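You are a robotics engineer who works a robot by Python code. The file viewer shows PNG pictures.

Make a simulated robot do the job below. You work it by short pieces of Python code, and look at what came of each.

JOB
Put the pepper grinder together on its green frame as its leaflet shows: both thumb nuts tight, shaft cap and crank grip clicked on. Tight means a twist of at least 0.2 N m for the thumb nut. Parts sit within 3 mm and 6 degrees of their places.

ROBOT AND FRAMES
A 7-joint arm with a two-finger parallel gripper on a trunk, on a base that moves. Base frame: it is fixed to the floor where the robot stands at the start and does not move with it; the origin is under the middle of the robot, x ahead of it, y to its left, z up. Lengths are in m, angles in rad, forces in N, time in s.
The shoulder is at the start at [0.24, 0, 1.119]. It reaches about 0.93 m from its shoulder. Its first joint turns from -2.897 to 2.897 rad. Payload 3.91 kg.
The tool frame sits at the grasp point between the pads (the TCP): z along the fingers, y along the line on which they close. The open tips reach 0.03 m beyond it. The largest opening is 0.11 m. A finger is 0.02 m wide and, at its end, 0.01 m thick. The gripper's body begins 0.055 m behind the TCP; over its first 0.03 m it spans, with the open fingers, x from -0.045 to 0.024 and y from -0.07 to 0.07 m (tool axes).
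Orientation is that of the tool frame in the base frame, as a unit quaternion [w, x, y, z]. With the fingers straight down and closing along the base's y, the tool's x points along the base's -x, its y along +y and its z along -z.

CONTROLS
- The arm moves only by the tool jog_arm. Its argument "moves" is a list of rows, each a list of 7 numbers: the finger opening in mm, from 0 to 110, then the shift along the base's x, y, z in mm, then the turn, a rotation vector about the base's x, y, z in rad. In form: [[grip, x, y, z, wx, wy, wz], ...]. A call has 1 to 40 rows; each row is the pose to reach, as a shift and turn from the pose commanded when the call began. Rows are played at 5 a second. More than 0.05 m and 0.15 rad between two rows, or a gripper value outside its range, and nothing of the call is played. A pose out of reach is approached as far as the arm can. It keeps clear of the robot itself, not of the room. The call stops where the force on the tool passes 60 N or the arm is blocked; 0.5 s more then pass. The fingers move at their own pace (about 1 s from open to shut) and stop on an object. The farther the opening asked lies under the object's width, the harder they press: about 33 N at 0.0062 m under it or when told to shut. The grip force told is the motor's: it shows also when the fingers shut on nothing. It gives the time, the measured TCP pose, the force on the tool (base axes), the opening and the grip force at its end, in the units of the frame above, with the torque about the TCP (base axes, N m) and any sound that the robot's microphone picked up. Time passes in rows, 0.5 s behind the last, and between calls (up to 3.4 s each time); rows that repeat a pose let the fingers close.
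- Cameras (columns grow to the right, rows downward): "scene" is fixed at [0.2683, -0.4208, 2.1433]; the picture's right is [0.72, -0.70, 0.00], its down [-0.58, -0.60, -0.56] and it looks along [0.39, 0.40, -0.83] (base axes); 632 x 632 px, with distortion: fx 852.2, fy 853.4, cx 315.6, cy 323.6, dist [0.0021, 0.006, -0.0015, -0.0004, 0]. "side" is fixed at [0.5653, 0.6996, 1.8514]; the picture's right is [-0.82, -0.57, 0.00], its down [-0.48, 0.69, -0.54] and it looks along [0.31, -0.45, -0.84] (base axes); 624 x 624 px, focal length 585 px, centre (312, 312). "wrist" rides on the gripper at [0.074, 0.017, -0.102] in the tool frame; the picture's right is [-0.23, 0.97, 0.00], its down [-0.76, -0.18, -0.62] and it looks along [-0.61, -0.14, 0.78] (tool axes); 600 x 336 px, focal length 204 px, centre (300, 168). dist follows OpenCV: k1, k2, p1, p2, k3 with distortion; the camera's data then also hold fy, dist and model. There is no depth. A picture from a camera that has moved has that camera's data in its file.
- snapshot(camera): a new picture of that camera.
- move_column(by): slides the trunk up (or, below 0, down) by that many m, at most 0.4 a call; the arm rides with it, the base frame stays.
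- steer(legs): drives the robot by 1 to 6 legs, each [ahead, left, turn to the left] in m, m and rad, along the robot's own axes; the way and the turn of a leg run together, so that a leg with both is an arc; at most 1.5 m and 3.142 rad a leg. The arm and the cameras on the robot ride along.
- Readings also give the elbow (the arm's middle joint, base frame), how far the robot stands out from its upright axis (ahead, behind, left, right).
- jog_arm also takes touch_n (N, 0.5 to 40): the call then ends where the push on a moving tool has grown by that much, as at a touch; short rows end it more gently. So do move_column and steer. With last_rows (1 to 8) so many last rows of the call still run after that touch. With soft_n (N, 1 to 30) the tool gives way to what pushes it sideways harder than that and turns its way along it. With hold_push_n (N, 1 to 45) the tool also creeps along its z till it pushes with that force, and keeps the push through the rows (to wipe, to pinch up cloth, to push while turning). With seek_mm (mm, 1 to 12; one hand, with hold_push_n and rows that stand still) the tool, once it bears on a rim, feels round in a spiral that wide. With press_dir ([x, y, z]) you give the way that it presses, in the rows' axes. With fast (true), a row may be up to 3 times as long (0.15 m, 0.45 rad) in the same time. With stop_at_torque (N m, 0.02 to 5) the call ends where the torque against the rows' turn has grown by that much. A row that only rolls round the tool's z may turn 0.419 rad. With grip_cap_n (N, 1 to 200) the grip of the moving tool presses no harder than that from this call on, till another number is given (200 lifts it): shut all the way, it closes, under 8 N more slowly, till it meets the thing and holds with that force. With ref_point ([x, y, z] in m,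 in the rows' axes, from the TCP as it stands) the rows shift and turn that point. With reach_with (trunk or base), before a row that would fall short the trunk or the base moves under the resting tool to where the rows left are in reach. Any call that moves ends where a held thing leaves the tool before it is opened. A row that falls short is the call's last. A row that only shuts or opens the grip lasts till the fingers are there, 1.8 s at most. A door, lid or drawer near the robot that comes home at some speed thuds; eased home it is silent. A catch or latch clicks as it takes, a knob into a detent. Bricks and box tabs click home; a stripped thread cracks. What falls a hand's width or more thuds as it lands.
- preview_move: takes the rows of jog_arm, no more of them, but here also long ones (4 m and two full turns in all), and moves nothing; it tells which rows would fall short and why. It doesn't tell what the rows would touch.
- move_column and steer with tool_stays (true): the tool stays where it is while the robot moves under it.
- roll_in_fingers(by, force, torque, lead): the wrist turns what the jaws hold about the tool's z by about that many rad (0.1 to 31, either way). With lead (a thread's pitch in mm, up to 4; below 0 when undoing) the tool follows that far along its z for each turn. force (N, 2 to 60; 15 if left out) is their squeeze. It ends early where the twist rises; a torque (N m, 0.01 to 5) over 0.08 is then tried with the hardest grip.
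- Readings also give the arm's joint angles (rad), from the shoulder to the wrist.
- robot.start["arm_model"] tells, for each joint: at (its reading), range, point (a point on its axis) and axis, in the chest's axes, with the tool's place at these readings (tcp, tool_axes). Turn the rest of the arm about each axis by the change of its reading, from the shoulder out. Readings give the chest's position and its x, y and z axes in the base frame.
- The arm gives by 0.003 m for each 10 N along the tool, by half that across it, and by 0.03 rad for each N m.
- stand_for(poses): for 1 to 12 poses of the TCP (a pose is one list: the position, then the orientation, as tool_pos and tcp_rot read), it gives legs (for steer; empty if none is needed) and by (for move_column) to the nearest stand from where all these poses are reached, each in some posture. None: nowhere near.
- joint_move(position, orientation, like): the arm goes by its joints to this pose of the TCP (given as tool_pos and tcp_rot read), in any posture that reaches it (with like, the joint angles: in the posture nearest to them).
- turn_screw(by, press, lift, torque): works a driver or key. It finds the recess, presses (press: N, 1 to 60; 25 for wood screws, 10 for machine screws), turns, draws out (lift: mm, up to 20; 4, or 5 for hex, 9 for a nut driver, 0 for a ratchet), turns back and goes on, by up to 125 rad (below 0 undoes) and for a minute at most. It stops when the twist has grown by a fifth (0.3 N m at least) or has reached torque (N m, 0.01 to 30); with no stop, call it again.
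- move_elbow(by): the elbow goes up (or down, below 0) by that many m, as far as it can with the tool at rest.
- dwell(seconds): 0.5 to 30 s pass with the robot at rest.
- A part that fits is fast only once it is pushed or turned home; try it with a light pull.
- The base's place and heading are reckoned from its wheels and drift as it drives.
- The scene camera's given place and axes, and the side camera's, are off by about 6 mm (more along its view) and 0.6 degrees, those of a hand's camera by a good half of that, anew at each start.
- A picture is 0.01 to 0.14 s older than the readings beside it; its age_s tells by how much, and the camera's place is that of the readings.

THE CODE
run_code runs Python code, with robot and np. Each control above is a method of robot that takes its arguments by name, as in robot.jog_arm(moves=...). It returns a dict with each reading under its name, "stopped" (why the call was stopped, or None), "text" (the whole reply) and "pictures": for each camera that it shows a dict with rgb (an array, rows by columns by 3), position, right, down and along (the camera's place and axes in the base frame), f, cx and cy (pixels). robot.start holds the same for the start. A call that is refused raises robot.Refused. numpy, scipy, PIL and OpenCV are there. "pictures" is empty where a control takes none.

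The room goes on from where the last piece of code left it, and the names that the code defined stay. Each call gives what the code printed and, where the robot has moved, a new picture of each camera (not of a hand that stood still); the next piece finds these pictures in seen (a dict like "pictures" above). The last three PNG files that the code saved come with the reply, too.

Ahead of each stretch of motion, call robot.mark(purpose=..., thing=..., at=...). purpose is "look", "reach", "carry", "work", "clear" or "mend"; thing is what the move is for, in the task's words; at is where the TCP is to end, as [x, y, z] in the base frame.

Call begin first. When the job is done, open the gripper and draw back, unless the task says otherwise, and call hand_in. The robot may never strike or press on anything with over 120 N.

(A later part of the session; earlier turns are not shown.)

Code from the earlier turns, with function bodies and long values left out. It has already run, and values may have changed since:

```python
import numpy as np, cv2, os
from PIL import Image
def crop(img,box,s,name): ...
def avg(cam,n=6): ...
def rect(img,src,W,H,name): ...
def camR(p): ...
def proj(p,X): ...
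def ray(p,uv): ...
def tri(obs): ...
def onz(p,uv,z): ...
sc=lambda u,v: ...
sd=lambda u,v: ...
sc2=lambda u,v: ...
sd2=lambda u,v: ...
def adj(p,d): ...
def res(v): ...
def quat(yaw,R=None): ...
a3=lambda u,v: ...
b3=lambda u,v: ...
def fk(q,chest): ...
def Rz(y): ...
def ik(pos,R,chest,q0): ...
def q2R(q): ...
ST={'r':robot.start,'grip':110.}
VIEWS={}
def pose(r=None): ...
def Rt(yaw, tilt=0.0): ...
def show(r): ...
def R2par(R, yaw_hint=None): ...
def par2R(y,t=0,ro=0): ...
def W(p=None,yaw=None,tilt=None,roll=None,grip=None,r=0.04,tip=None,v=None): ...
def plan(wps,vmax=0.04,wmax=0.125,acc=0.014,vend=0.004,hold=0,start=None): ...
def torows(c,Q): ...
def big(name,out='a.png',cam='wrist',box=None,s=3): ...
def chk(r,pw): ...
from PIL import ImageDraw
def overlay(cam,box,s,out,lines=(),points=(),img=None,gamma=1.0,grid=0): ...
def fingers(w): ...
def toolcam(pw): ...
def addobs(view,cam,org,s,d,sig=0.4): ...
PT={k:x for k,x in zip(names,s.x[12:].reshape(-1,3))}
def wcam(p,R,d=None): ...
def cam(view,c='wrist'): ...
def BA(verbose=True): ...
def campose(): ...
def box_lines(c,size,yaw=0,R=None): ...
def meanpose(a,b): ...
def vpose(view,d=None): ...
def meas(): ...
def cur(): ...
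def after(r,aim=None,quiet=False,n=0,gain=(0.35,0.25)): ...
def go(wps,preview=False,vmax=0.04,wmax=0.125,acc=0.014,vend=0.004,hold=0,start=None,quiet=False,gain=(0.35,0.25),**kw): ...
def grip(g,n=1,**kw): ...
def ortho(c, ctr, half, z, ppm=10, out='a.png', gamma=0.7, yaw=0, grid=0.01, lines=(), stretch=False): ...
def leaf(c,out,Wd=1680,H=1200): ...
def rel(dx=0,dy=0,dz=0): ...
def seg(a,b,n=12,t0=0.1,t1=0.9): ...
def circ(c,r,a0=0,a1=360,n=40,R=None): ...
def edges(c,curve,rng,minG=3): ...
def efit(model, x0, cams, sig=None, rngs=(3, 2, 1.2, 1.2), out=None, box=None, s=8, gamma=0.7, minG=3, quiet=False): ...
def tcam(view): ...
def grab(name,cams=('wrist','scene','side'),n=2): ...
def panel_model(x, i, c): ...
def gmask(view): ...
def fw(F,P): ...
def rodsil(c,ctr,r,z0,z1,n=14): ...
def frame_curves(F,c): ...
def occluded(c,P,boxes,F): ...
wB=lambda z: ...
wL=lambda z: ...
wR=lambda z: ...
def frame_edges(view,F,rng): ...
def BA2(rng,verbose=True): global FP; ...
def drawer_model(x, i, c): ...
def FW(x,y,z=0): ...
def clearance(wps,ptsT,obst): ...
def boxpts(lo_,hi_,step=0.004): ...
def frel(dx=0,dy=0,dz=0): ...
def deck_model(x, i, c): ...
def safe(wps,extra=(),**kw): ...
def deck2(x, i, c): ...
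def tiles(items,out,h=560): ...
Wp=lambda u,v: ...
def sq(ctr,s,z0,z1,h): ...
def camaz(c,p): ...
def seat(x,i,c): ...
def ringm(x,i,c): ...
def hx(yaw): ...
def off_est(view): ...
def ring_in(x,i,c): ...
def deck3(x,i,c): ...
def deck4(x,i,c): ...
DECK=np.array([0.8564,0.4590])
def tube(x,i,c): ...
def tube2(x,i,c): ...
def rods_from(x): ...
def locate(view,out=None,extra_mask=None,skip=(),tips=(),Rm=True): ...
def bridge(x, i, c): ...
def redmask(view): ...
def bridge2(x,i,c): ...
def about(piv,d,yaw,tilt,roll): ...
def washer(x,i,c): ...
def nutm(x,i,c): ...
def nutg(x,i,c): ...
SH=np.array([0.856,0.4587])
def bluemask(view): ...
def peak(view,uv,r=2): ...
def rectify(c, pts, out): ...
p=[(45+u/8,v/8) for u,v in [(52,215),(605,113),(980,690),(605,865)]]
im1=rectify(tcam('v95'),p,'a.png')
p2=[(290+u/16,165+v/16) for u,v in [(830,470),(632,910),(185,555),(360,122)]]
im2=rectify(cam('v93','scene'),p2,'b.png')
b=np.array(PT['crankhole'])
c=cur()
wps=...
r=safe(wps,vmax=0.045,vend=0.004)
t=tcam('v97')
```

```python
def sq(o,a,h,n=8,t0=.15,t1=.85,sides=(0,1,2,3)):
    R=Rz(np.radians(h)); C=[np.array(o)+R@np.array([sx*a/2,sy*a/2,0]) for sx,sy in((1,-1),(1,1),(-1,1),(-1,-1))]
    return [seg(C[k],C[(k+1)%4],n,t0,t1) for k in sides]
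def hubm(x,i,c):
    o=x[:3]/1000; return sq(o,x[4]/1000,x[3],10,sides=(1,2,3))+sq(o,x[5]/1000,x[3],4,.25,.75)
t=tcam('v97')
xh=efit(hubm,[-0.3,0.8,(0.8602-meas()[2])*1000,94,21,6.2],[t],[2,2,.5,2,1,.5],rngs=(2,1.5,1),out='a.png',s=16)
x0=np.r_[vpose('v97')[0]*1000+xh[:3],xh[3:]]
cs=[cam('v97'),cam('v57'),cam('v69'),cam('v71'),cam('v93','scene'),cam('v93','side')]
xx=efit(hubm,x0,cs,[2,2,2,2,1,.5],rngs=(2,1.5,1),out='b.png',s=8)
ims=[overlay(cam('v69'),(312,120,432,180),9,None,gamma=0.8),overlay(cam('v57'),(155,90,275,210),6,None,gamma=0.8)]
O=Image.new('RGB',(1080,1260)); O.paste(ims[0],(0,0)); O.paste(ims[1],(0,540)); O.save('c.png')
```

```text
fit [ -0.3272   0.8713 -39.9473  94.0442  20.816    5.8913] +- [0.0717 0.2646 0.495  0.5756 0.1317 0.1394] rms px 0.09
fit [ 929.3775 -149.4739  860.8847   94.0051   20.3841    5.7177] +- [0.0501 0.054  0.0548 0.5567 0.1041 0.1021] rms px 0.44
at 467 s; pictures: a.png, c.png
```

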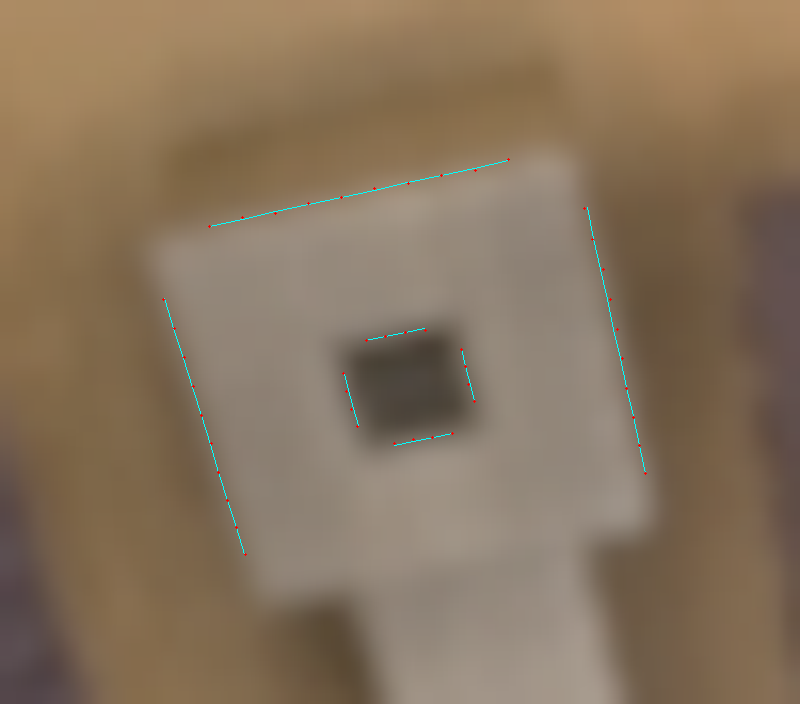

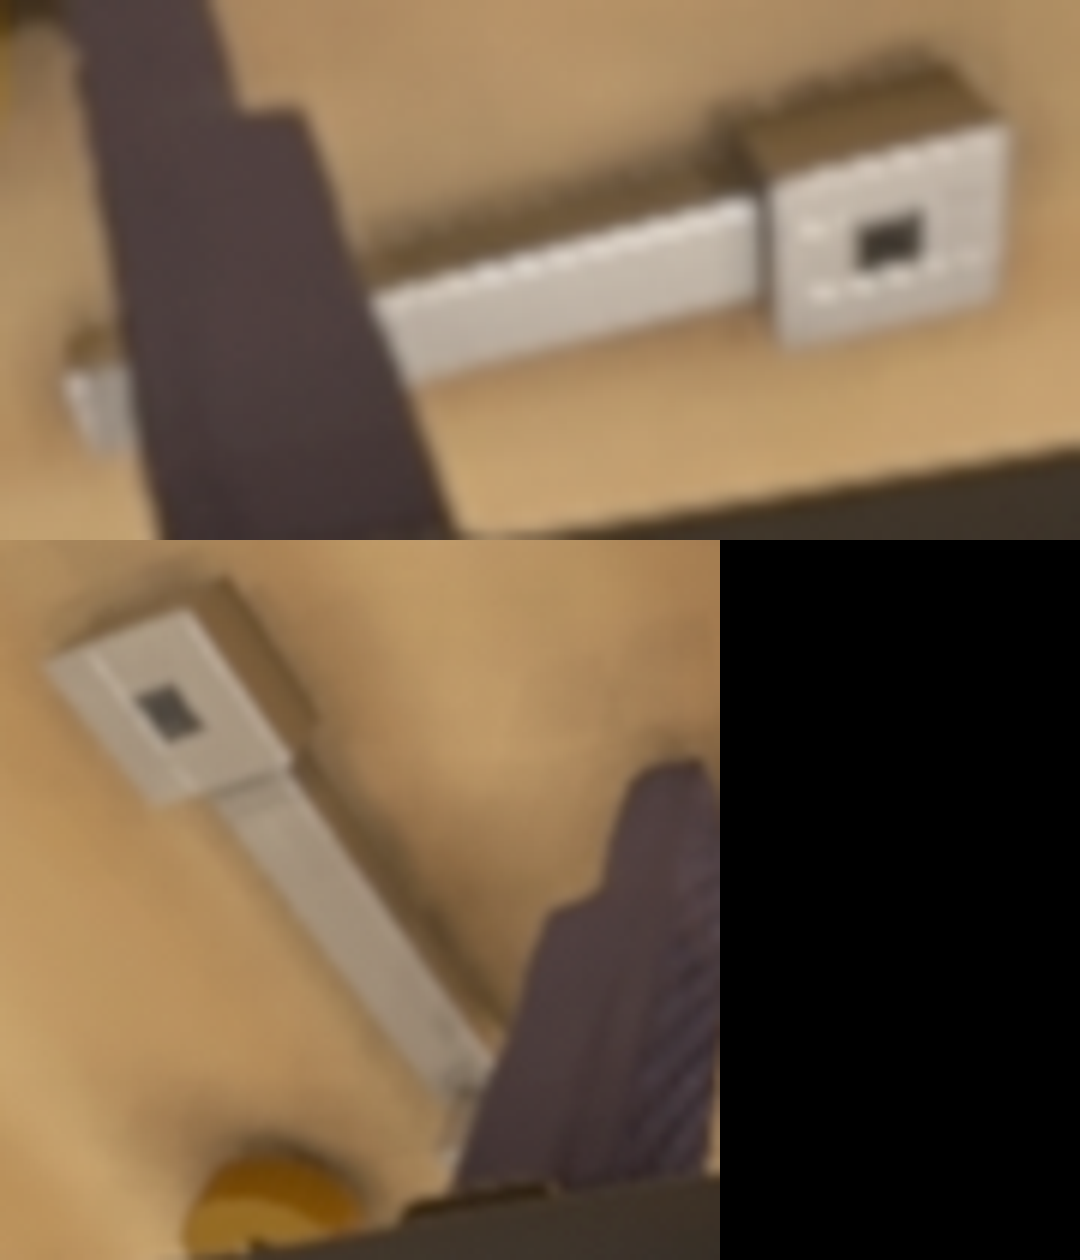

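```python
ST['est'][5]=0.15
r=go([W(rel(-0.3,0.8,-16.6),tilt=0,roll=0,yaw=94.0,grip=28)],vmax=0.006,vend=0.002,touch_n=4)
assert not r['stopped']
r=grip(0,1)
v=grab('v98',cams=('wrist',),n=4)
def hubg(x,i,c):
    o=x[:3]/1000; return sq(o,x[4]/1000,x[3],10,sides=(2,))+sq(o,x[5]/1000,x[3],4,.25,.75)
xh=efit(hubg,[0,0,(0.8602-cur()[2])*1000,94,20.8,5.9],[tcam('v98')],[2,2,.2,1,.1,.3],rngs=(2,1.5,1),out='a.png',s=16)
```

```text
t 468.4 stop None | tcp [ 0.9294 -0.1489  0.8833] tip [ 0.9295 -0.1489  0.8533] yaw 94.21 z [ 0.0028  0.0001 -1.    ] 
   F [0.0, 1.3, -0.9] T [0.02, -0.01, 0.0] w 0.028 gf 0.1 q [-0.283, 1.724, 1.782, 1.768, 1.463, 1.335, 0.04]
    ["joints allow a turn about the tool's z of: [2.967, -3.142]"]
    meas [ 0.9288 -0.1493  0.8832 94.1672  0.0777  0.143 ] err mm [-0.66 -0.09 -0.27] deg [0.17 0.08 0.14] rd-m [0.6 0.4 0.1] 3 rows
t 469.2 stop None | tcp [ 0.9295 -0.1489  0.8831] tip [ 0.9296 -0.1489  0.8531] yaw 94.21 z [ 0.0042  0.0016 -1.    ] 
   F [0.5, 0.4, -0.5] T [0.0, -0.01, 0.01] w 0.0189 gf 32.7 q [-0.283, 1.724, 1.784, 1.768, 1.463, 1.335, 0.04]
    ['mean force: [0.03, 0.02, 0.17]', "joints allow a turn about the tool's z of: [2.967, -3.142]"]
    meas [ 0.9289 -0.1493  0.8829 94.1684  0.0214  0.1791] err mm [-0.34 -0.03 -0.41] deg [0.13 0.   0.14] rd-m [0.6 0.4 0.2] 0 rows
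fit [ -0.0154  -0.234  -23.0122  93.4098  20.7909   6.2548] +- [0.11   0.1397 0.1991 1.2096 0.0978 0.1495] rms px 0.14
at 469 s; pictures: scene, wrist, side, a.png
```

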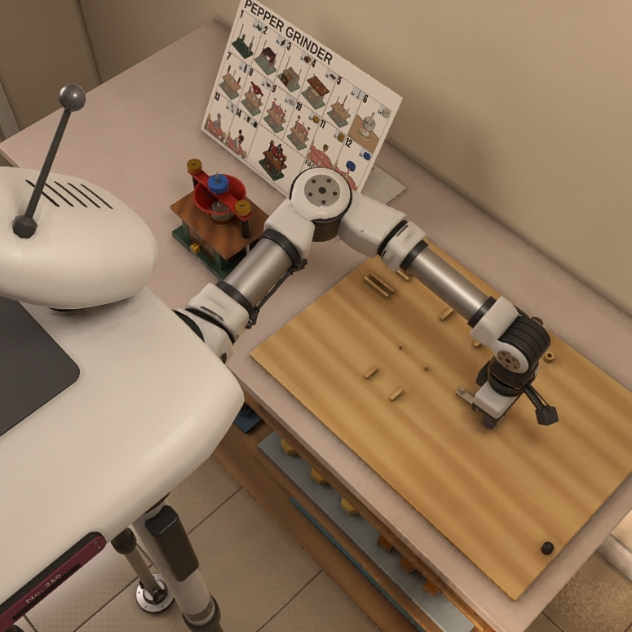

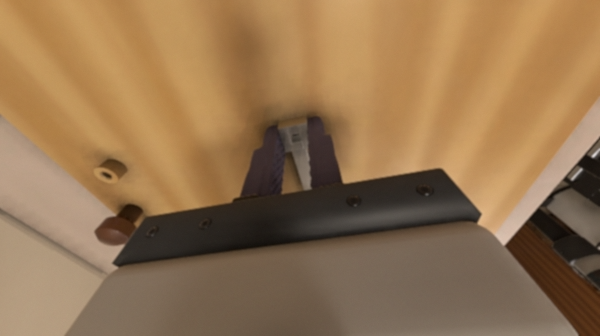

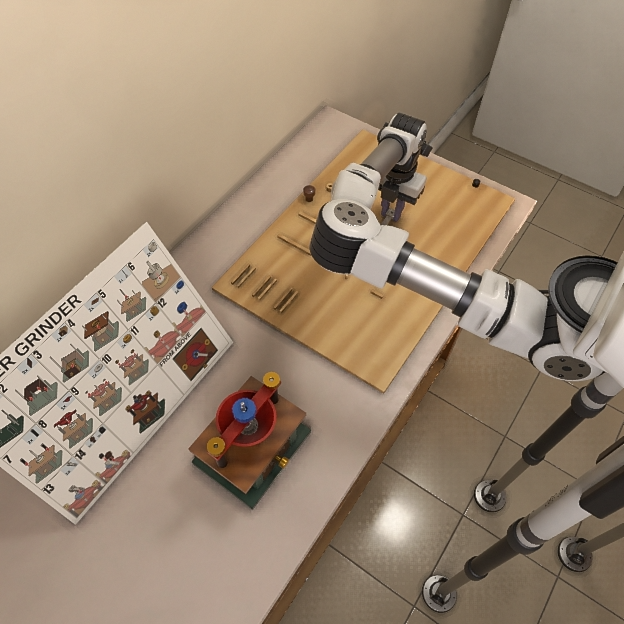

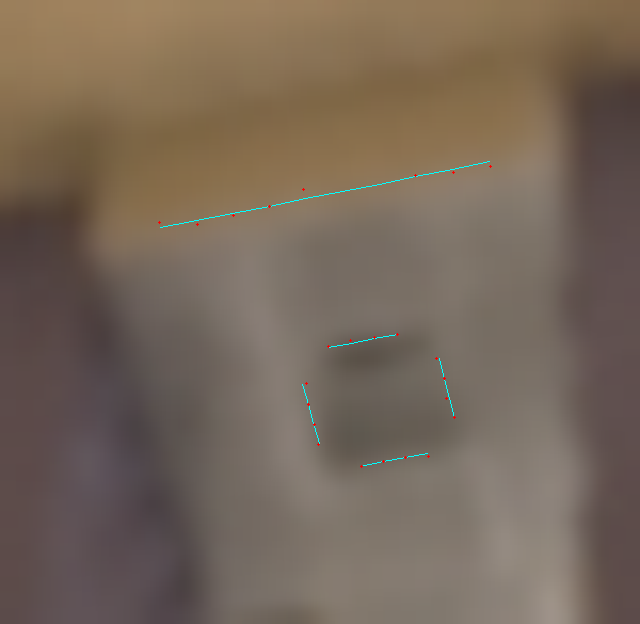

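```python
ims=[]
for vw in ('v96','v85','v62','v60','v84','v83'):
    t=tcam(vw); m=redmask(vw)|bluemask(vw)
    xd=locate(vw,None,extra_mask=m)
    s=xd[:2]+(SH-DECK)*1000+[-0.3,0.1]; z=xd[2]
    L=[]
    uv=proj(t,np.array([np.r_[s,z+88.3],np.r_[s,z+109]])/1000); cu,cv_=uv.mean(0)
    b=(int(cu-16),int(cv_-16),int(cu+16),int(cv_+16))
    for zz in (88.3,99.8):
        C=np.array([np.r_[s,z+zz]/1000+Rz(np.radians(41))@np.array([a,b_,0])*0.0027 for a,b_ in((1,-1),(1,1),(-1,1),(-1,-1),(1,-1))]); L.append(C)
    ims.append(overlay(t,b,16,None,lines=L,gamma=0.8))
O=Image.new('RGB',(512*3,1024))
for k,I in enumerate(ims): O.paste(I,((k%3)*512,(k//3)*512))
O.save('a.png')
t=tcam('v96')
ortho(t,[0,0],0.009,-0.0222,ppm=50,out='c.png',grid=0.002,stretch=99.9,gamma=1)
```

```text
fit [   0.4601    0.3212 -109.9025   -0.8324] +- [0.1339 0.1704 0.2233 0.1633] rms px 0.33
fit [  -0.4537  -66.4064 -103.5967   -0.9701] +- [0.1156 0.1316 0.2441 0.1014] rms px 0.07
fit [ -0.2487 -66.2183 -97.9465  -1.022 ] +- [0.1108 0.1404 0.2566 0.0994] rms px 0.10
fit [   1.1975  -66.8872 -131.5264   -0.9895] +- [0.1001 0.1365 0.2961 0.0976] rms px 0.08
fit [  -0.5189  -67.7006 -103.6137   -1.044 ] +- [0.095  0.0799 0.1566 0.1177] rms px 0.26
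fit [  -1.0046  -67.7443 -107.7703   -0.74  ] +- [0.1341 0.1012 0.1963 0.1722] rms px 0.28
at 469 s; pictures: a.png, c.png
```

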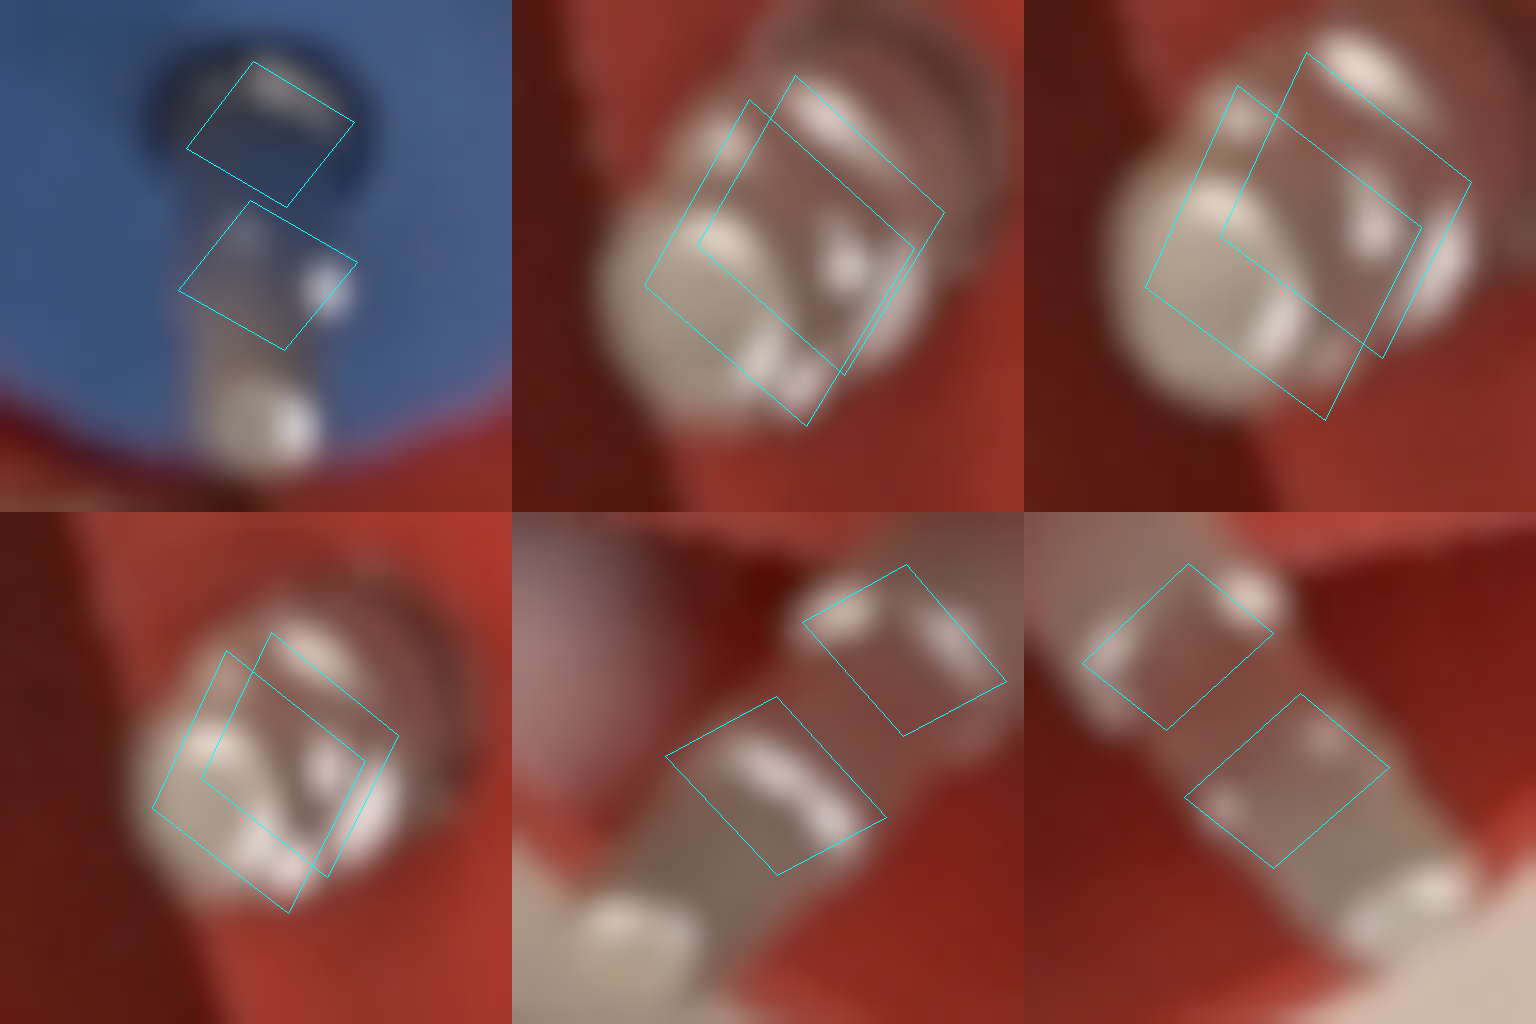

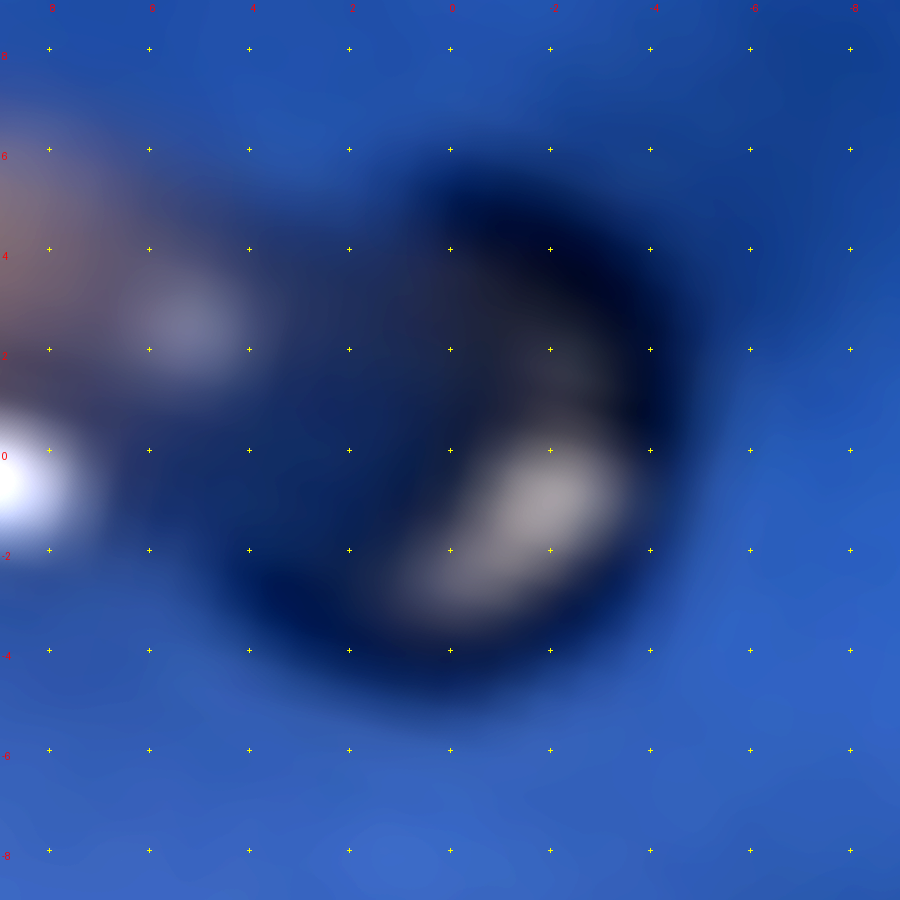

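```python
ims=[]
for vw in ('v85','v62','v61'):
    t=tcam(vw); xd=locate(vw,None,extra_mask=redmask(vw))
    s=xd[:2]+(SH-DECK)*1000+[-0.3,0.1]; z=xd[2]
    for zz in (88.3,99.8):
        ims.append(ortho(t,s/1000,0.0065,(z+zz)/1000,ppm=40,out=None,yaw=41,grid=0.002,stretch=99.9,gamma=1.0))
O=Image.new('RGB',(520*3,1040))
for k,I in enumerate(ims): O.paste(I,((k//2)*520,(k%2)*520))
O.save('a.png')
```

```text
fit [  -0.4537  -66.4064 -103.5967   -0.9701] +- [0.1156 0.1316 0.2441 0.1014] rms px 0.07
fit [ -0.2487 -66.2183 -97.9465  -1.022 ] +- [0.1108 0.1404 0.2566 0.0994] rms px 0.10
fit [  -0.5146  -66.2844 -112.0008   -0.9782] +- [0.1068 0.1339 0.2712 0.0974] rms px 0.09
at 469 s; pictures: a.png
```

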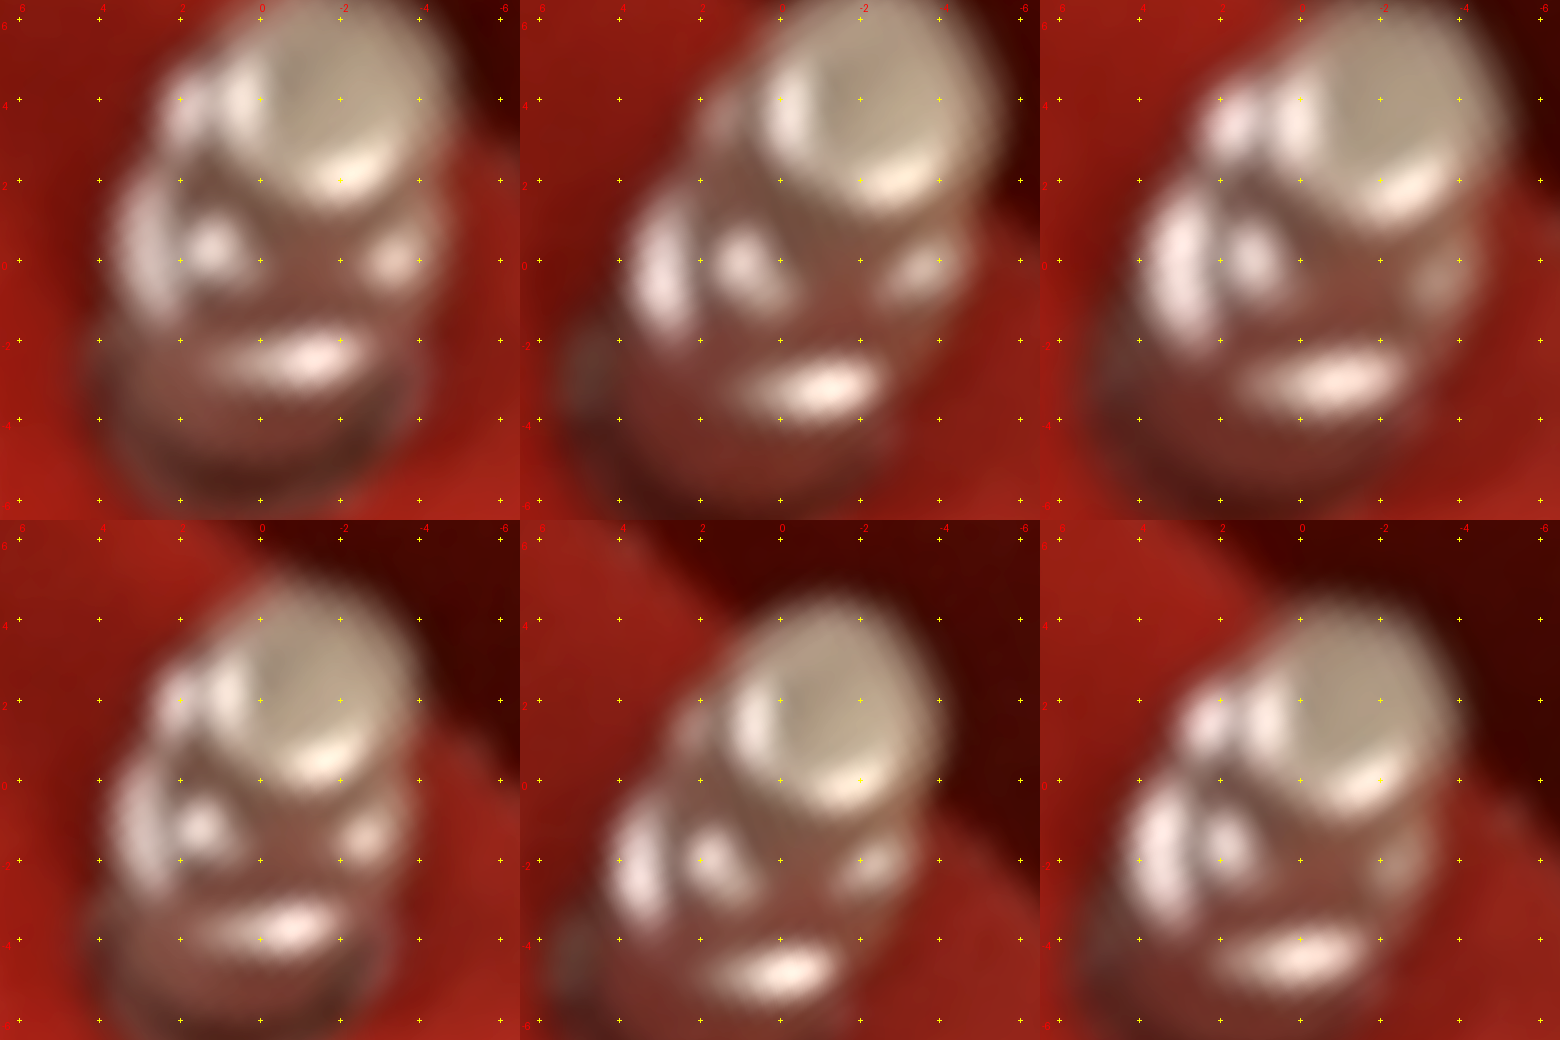

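```python
tgt=np.r_[SH,1.096]
robot.mark(purpose='carry',thing='crank',at=[tgt[0],tgt[1],1.046])
wps=[W(rel(0,0,70),r=0.045),W([0.89,0.10,1.05],yaw=160,r=0.1),W([0.86,0.32,1.12],yaw=215,r=0.07),W([tgt[0],tgt[1],1.122],yaw=228,r=0.025),W(tgt,tilt=0,roll=0)]
r=safe(wps,vmax=0.04,vend=0.003)
v=grab('v99',n=5); print(r['elbow'])
t=tcam('v99')
xd=locate('v99','b.png',extra_mask=redmask('v99')|bluemask('v99'))
sh=xd[:2]+(SH-DECK)*1000; z=xd[2]+109.0; print(sh,z)
xh=efit(hubg,[0,0,-22.8,228,20.8,6.1],[t],[2,2,.1,1,.1,.3],rngs=(2,1.5,1))
overlay(t,(272,80,322,155),14,'a.png',lines=[circ(np.r_[sh,z]/1000,0.0025),circ(np.r_[sh,z-20.2]/1000,0.0178),circ(np.r_[sh,z-20.2]/1000,0.0047)]+hubg(xh,0,t),gamma=0.7)
overlay(t,(272,80,322,155),14,'c.png',gamma=0.7)
```

```text
t 474.7 stop None | tcp [0.8559 0.4597 1.0957] tip [0.8559 0.4596 1.0657] yaw -131.84 z [ 0.0016 -0.0037 -1.    ] 
   F [0.3, -0.3, -1.7] T [-0.02, -0.02, 0.02] w 0.0189 gf 33.4 q [-1.681, 1.909, 1.384, 1.742, 1.199, 1.686, -0.958]
    ["joints allow a turn about the tool's z of: [4.014, -0.524]"]
    meas [  0.8566   0.4596   1.0958 228.1559  -0.0642  -0.2344] err mm [ 0.59  0.86 -0.17] deg [ 0.16 -0.06 -0.23] rd-m [-0.7  0.1 -0.1] 25 rows
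[0.4985, 0.4725, 1.2455]
fit [  -0.4065   -0.9033 -173.5849   -0.8135] +- [0.085  0.0886 0.2851 0.0981] rms px 0.32
[-0.8065 -1.2033] -64.58491901863945
fit [ -0.0052   0.097  -22.8058 228.0188  20.7654   5.916 ] +- [0.112  0.1114 0.1004 0.8718 0.1159 0.1515] rms px 0.11
at 475 s; pictures: scene, wrist, side, b.png, a.png, c.png
```

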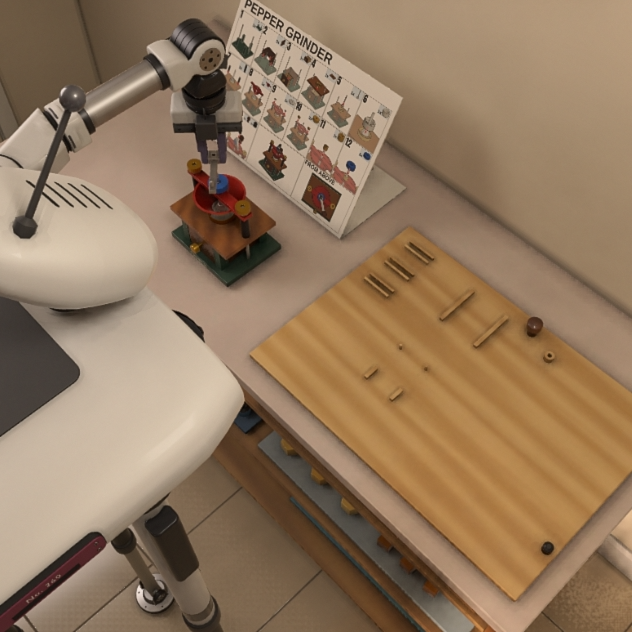

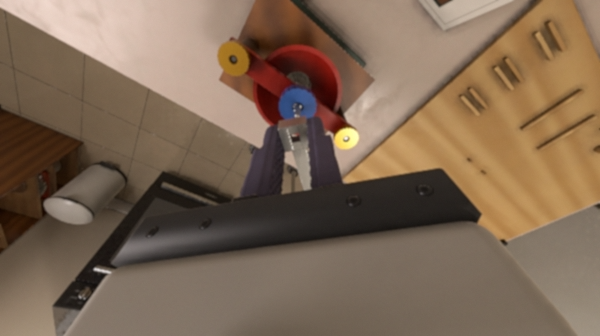

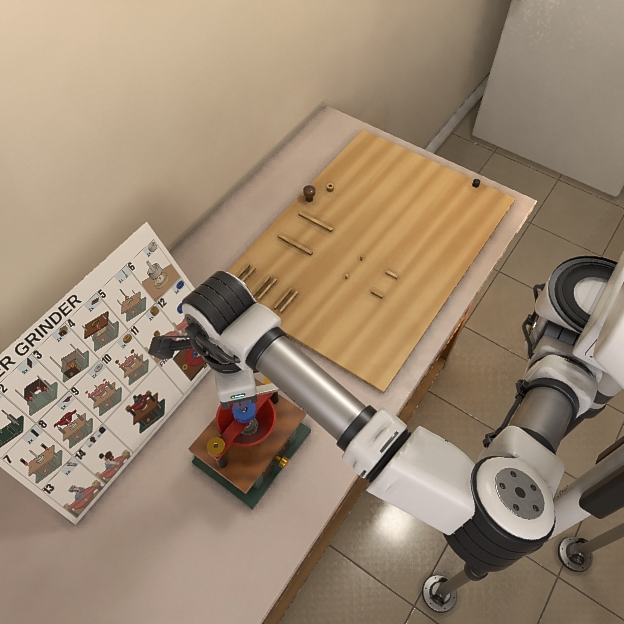

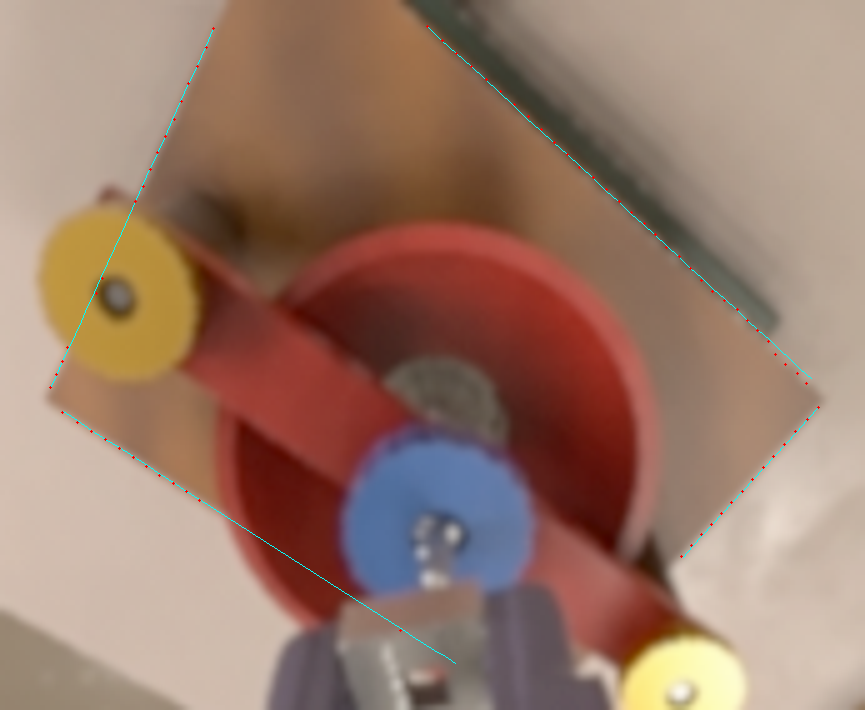

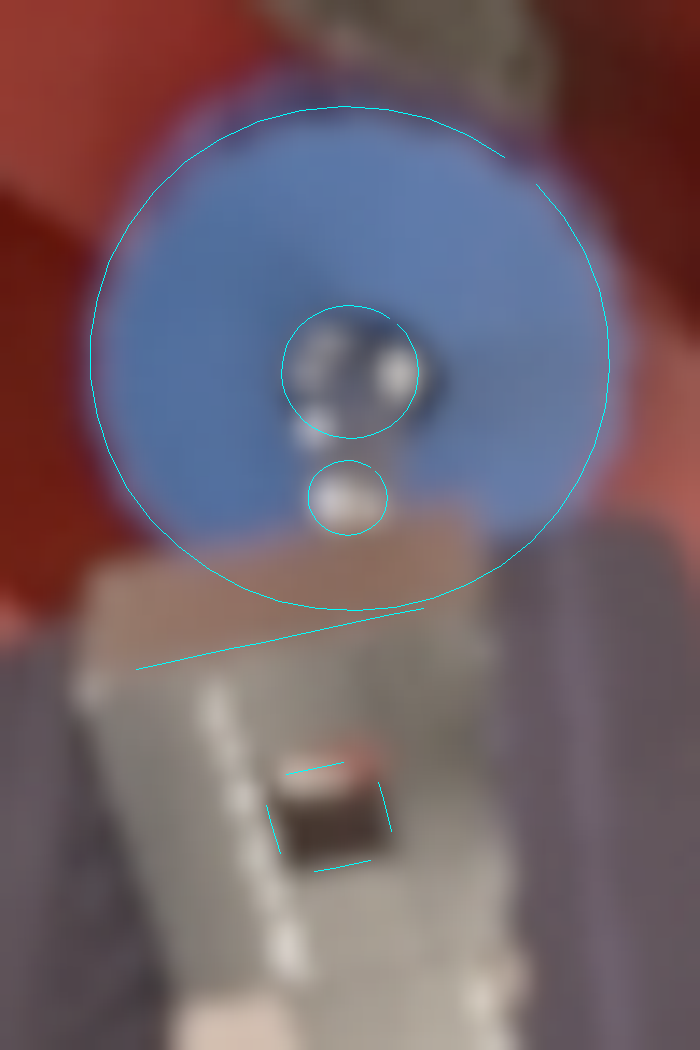

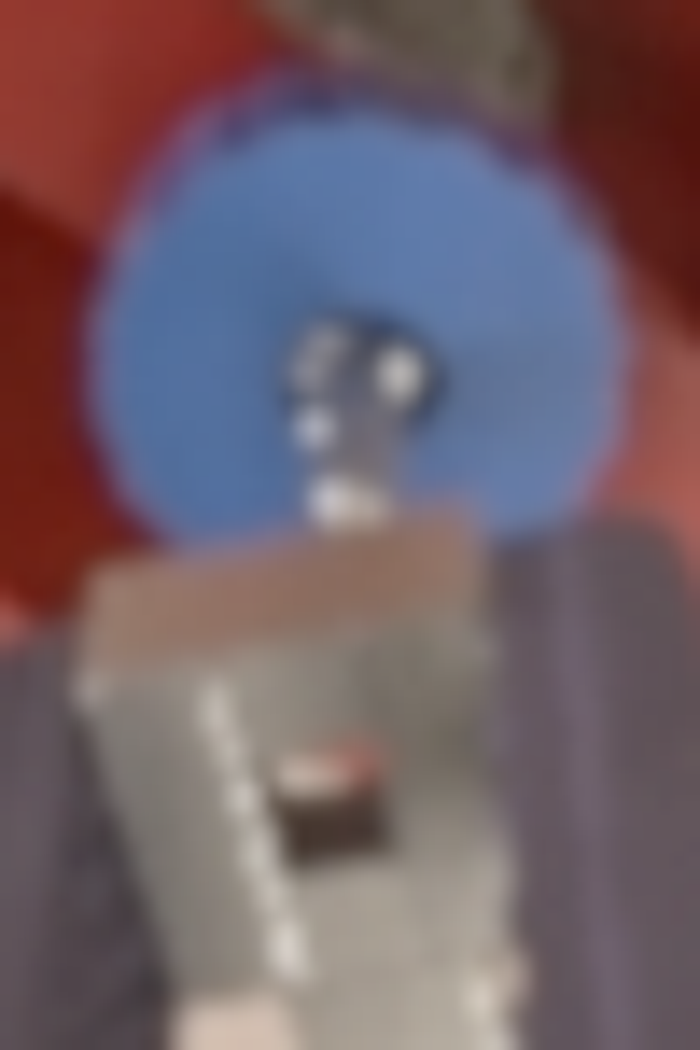

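```python
t=tcam('v99')
tip=onz(t,(272+349/14,80+510/14),z/1000)[:2]*1000; sho=onz(t,(272+356/14,80+378/14),(z-20.5)/1000)[:2]*1000
print(tip,sho)
s=(tip+sho)/2; DS=s-xd[:2]; print('shaft rel deck',DS)
d=s-xh[:2]; print(d)
r=go([W(rel(d[0],d[1],-20),r=0.004),W(rel(d[0],d[1],-28.6),tilt=0,roll=0.1)],vmax=0.012,vend=0.002,touch_n=3)
v=grab('v100',cams=('wrist',),n=5)
t=tcam('v100')
xd=locate('v100','b.png',extra_mask=redmask('v100')|bluemask('v100'))
sh=xd[:2]+DS; z=xd[2]+109.0; print(sh,z)
xh=efit(hubg,[0,0,-22.8,228,20.8,6.1],[t],[2,2,.1,1,.1,.3],rngs=(2,1.5,1))
overlay(t,(272,90,322,155),16,'a.png',lines=[circ(np.r_[sh,z]/1000,0.0025),circ(np.r_[sh,z-20.2]/1000,0.0178)]+hubg(xh,0,t),gamma=0.7)
```

```text
[-1.4137 -1.7182] [-0.9617 -1.798 ]
shaft rel deck [-0.7811 -0.8549]
[-1.1824 -1.8552]
t 476.2 stop None | tcp [0.8564 0.4554 1.067 ] tip [0.8563 0.4554 1.037 ] yaw -131.84 z [-0.0018 -0.0008 -1.    ] 
   F [0.5, 0.4, -1.2] T [0.0, 0.0, -0.02] w 0.0189 gf 32.7 q [-1.688, 1.878, 1.421, 1.787, 1.237, 1.644, -0.976]
    ["joints allow a turn about the tool's z of: [4.014, -0.698]"]
    meas [  0.8555   0.4558   1.0673 228.0878  -0.076   -0.0053] err mm [ 0.52 -1.4  -0.02] deg [ 0.05 -0.08 -0.11] rd-m [ 0.9 -0.4 -0.3] 3 rows
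fit [   0.5645    1.4948 -145.0009   -0.6483] +- [0.0709 0.0817 0.2544 0.1018] rms px 0.39
[-0.2166  0.64  ] -36.00086864440101
fit [  0.0713   0.2566 -22.8042 227.6982  20.3435   5.9822] +- [0.1014 0.0952 0.1002 0.7922 0.2748 0.1187] rms px 0.26
at 476 s; pictures: scene, wrist, side, b.png, a.png
```

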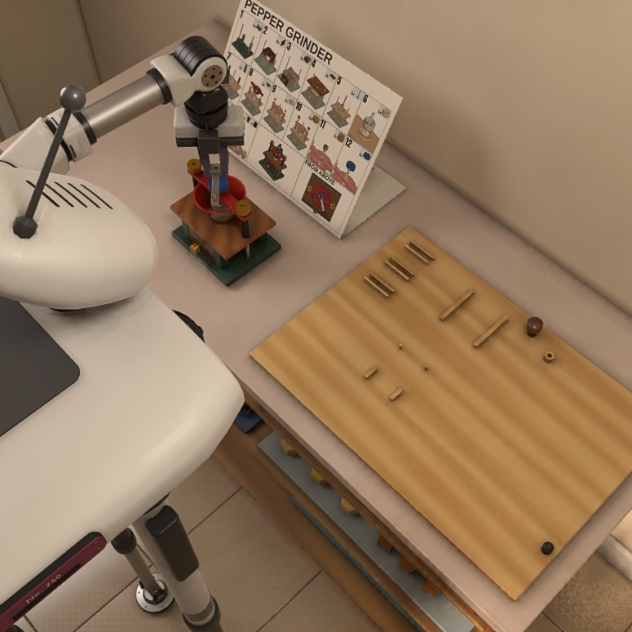

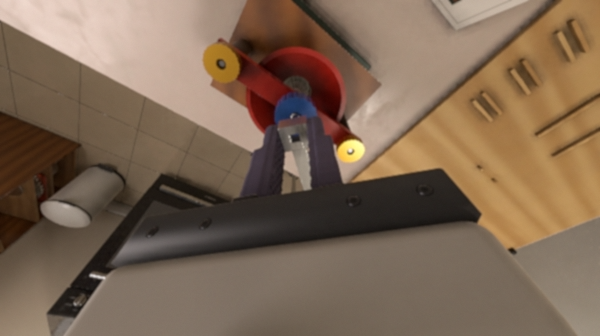

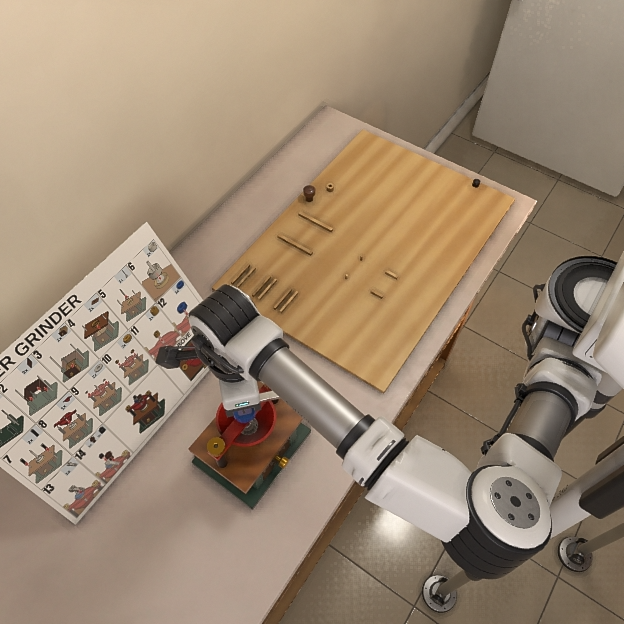

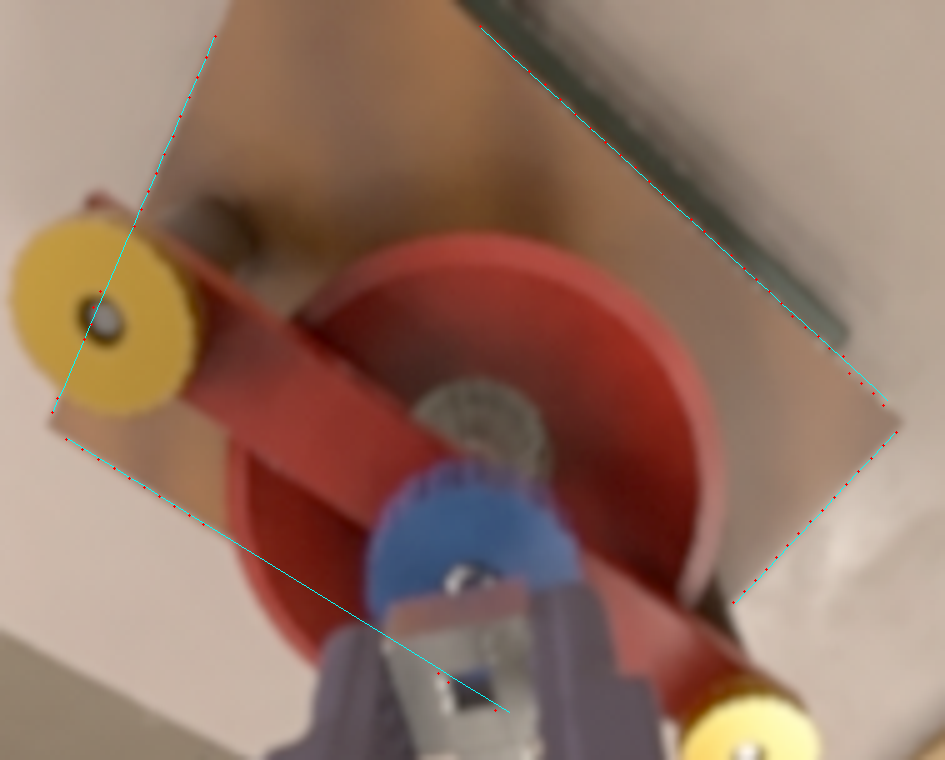

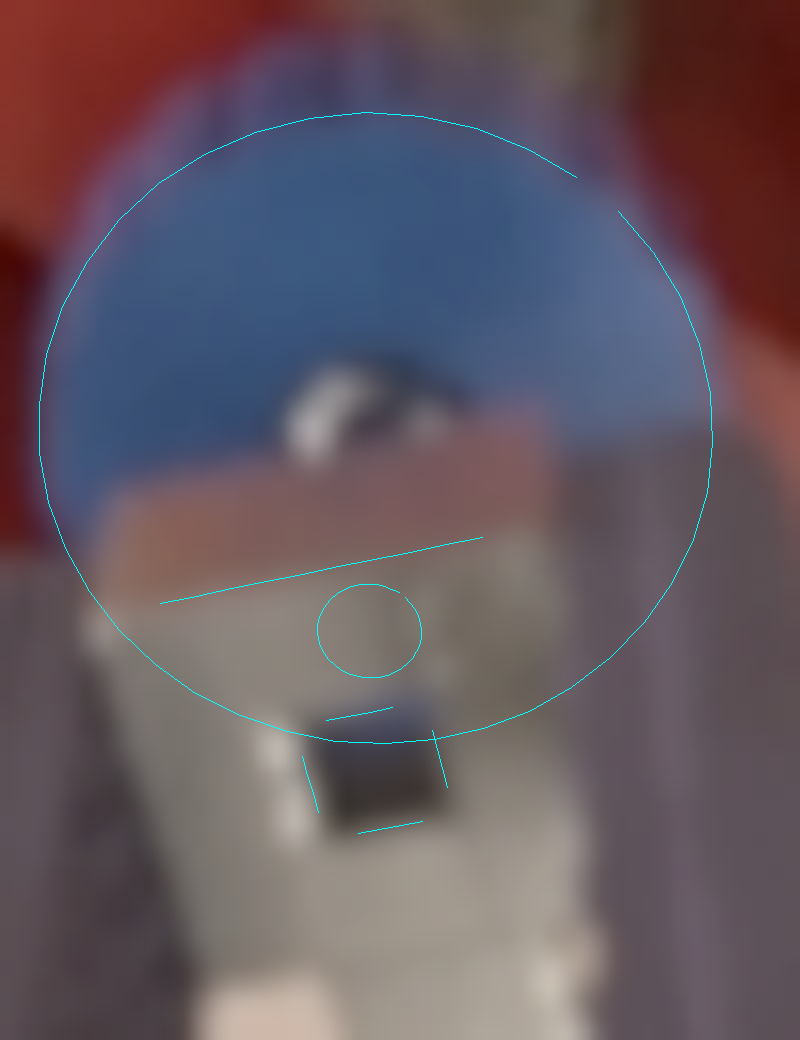

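```python
r=go([W(rel(-0.25,0.45,-0.6),r=0.0004,v=0.001),W(rel(-0.25,0.45,-4),r=0.001,v=0.0012),W(rel(-0.25,0.45,-24))],vmax=0.002,vend=0.0015,touch_n=3.5)
def state(vw,out='a.png'):
    grab(vw,cams=('wrist',),n=5); t=tcam(vw)
    xd=locate(vw,None,extra_mask=redmask(vw)|bluemask(vw))
    sh=xd[:2]+DS; z=xd[2]+109.0; print('shaft',sh,'tip z',z,'wheel top',z-20.2)
    xh=efit(hubg,[0,0,-22.8,cur()[3],20.8,6.1],[t],[2,2,.1,1,.1,.3],rngs=(2,1.5,1))
    overlay(t,(272,95,322,160),16,out,lines=[circ(np.r_[sh,z]/1000,0.0025)],gamma=0.7)
    return xd,xh
xd,xh=state('v101')
```

```text
t 479.9 stop stopped in row 14: the force on the tool changed by as much as was asked; the commanded pose now lies on the row's line, as far along as the tool got | tcp [0.8549 0.456  1.0455] tip [0.8549 0.4559 1.0155] yaw -131.95 z [ 0.0008 -0.0018 -1.    ] 
   F [-0.4, 0.0, 1.4] T [0.0, -0.03, -0.02] w 0.0189 gf 33.3 q [-1.691, 1.852, 1.454, 1.813, 1.269, 1.613, -0.984]
    ["joints allow a turn about the tool's z of: [4.014, -1.047]", "stopped in row 14: the force on the tool changed by as much as was asked; the commanded pose now lies on the row's line, as far along as the tool got"]
    meas [  0.8547   0.4564   1.0452 228.0104  -0.0292  -0.0595] err mm [-0.24 -0.73  1.87] deg [-0.04 -0.01 -0.13] rd-m [ 0.2 -0.4  0.3] 14 rows
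fit [   1.3936    0.9863 -122.5632   -0.8353] +- [0.0712 0.0874 0.2216 0.0959] rms px 0.35
shaft [0.6125 0.1315] tip z -13.563242921741207 wheel top -33.76324292174121
fit [  0.146    0.0174 -22.802  227.6356  20.7839   6.6485] +- [0.111  0.1021 0.1    0.8057 0.1023 0.1996] rms px 0.39
at 480 s; pictures: scene, wrist, side, a.png
```

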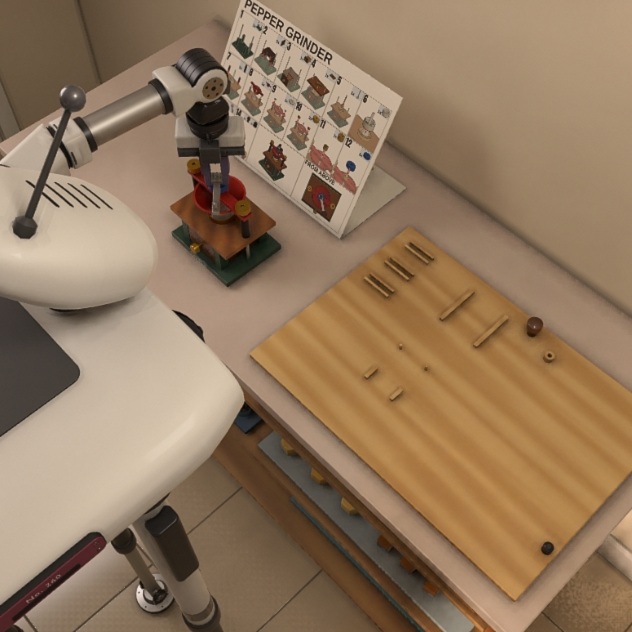

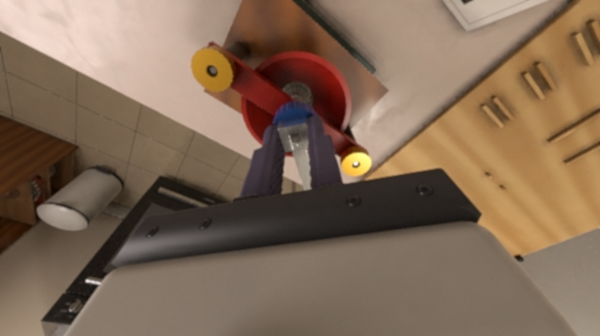

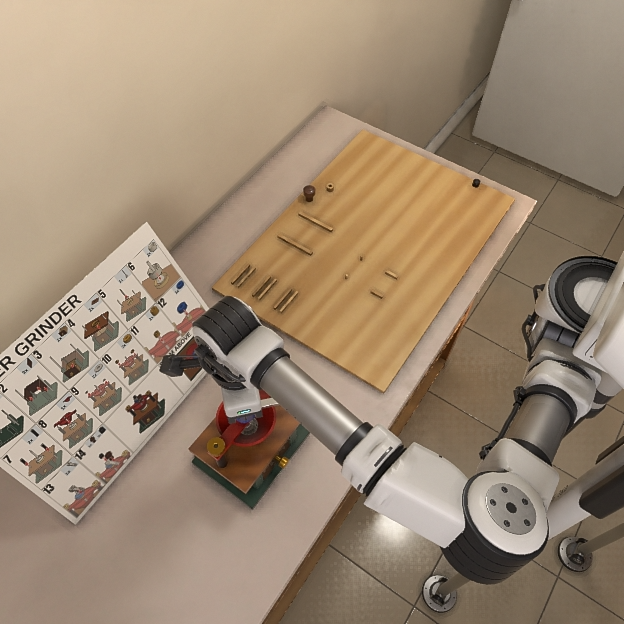

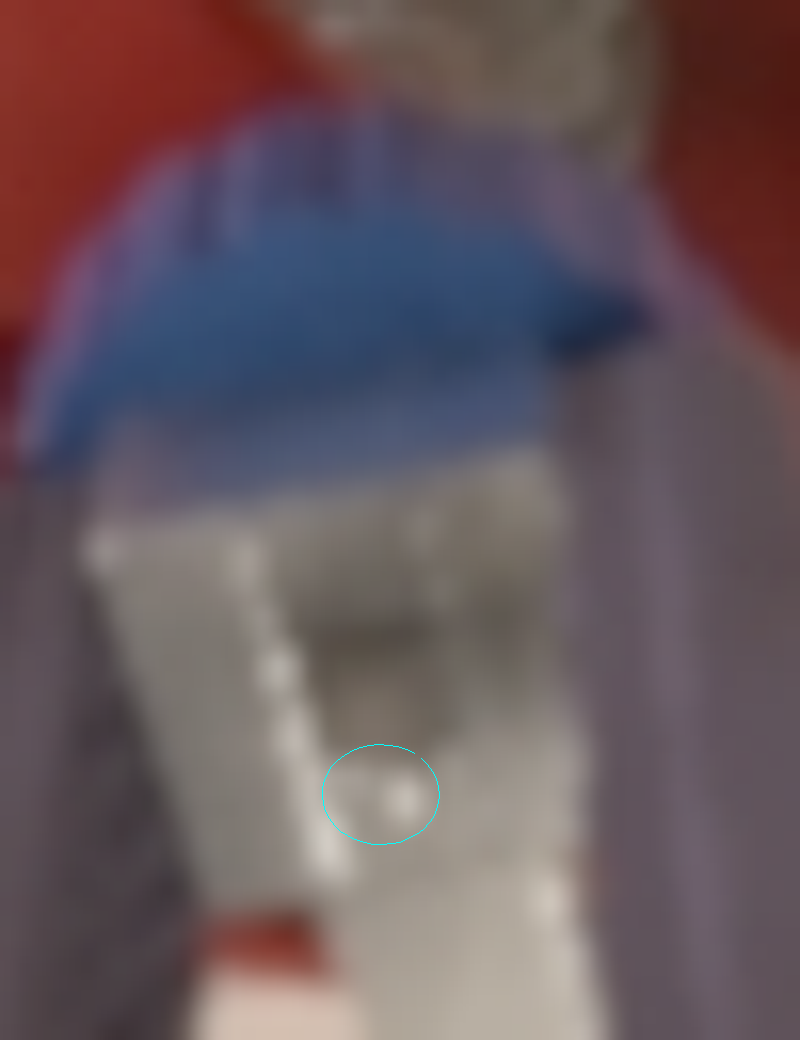

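```python
v=grab('v101b',n=16)
t=tcam('v101b')
overlay(t,(272,72,322,112),22,'a.png',gamma=0.8)
overlay(cam('v101b','side'),(232,412,268,444),26,'b.png',gamma=0.8)
overlay(cam('v101b','scene'),(202,196,240,230),26,'c.png',gamma=0.8)
```

```text
at 480 s; pictures: a.png, b.png, c.png
```

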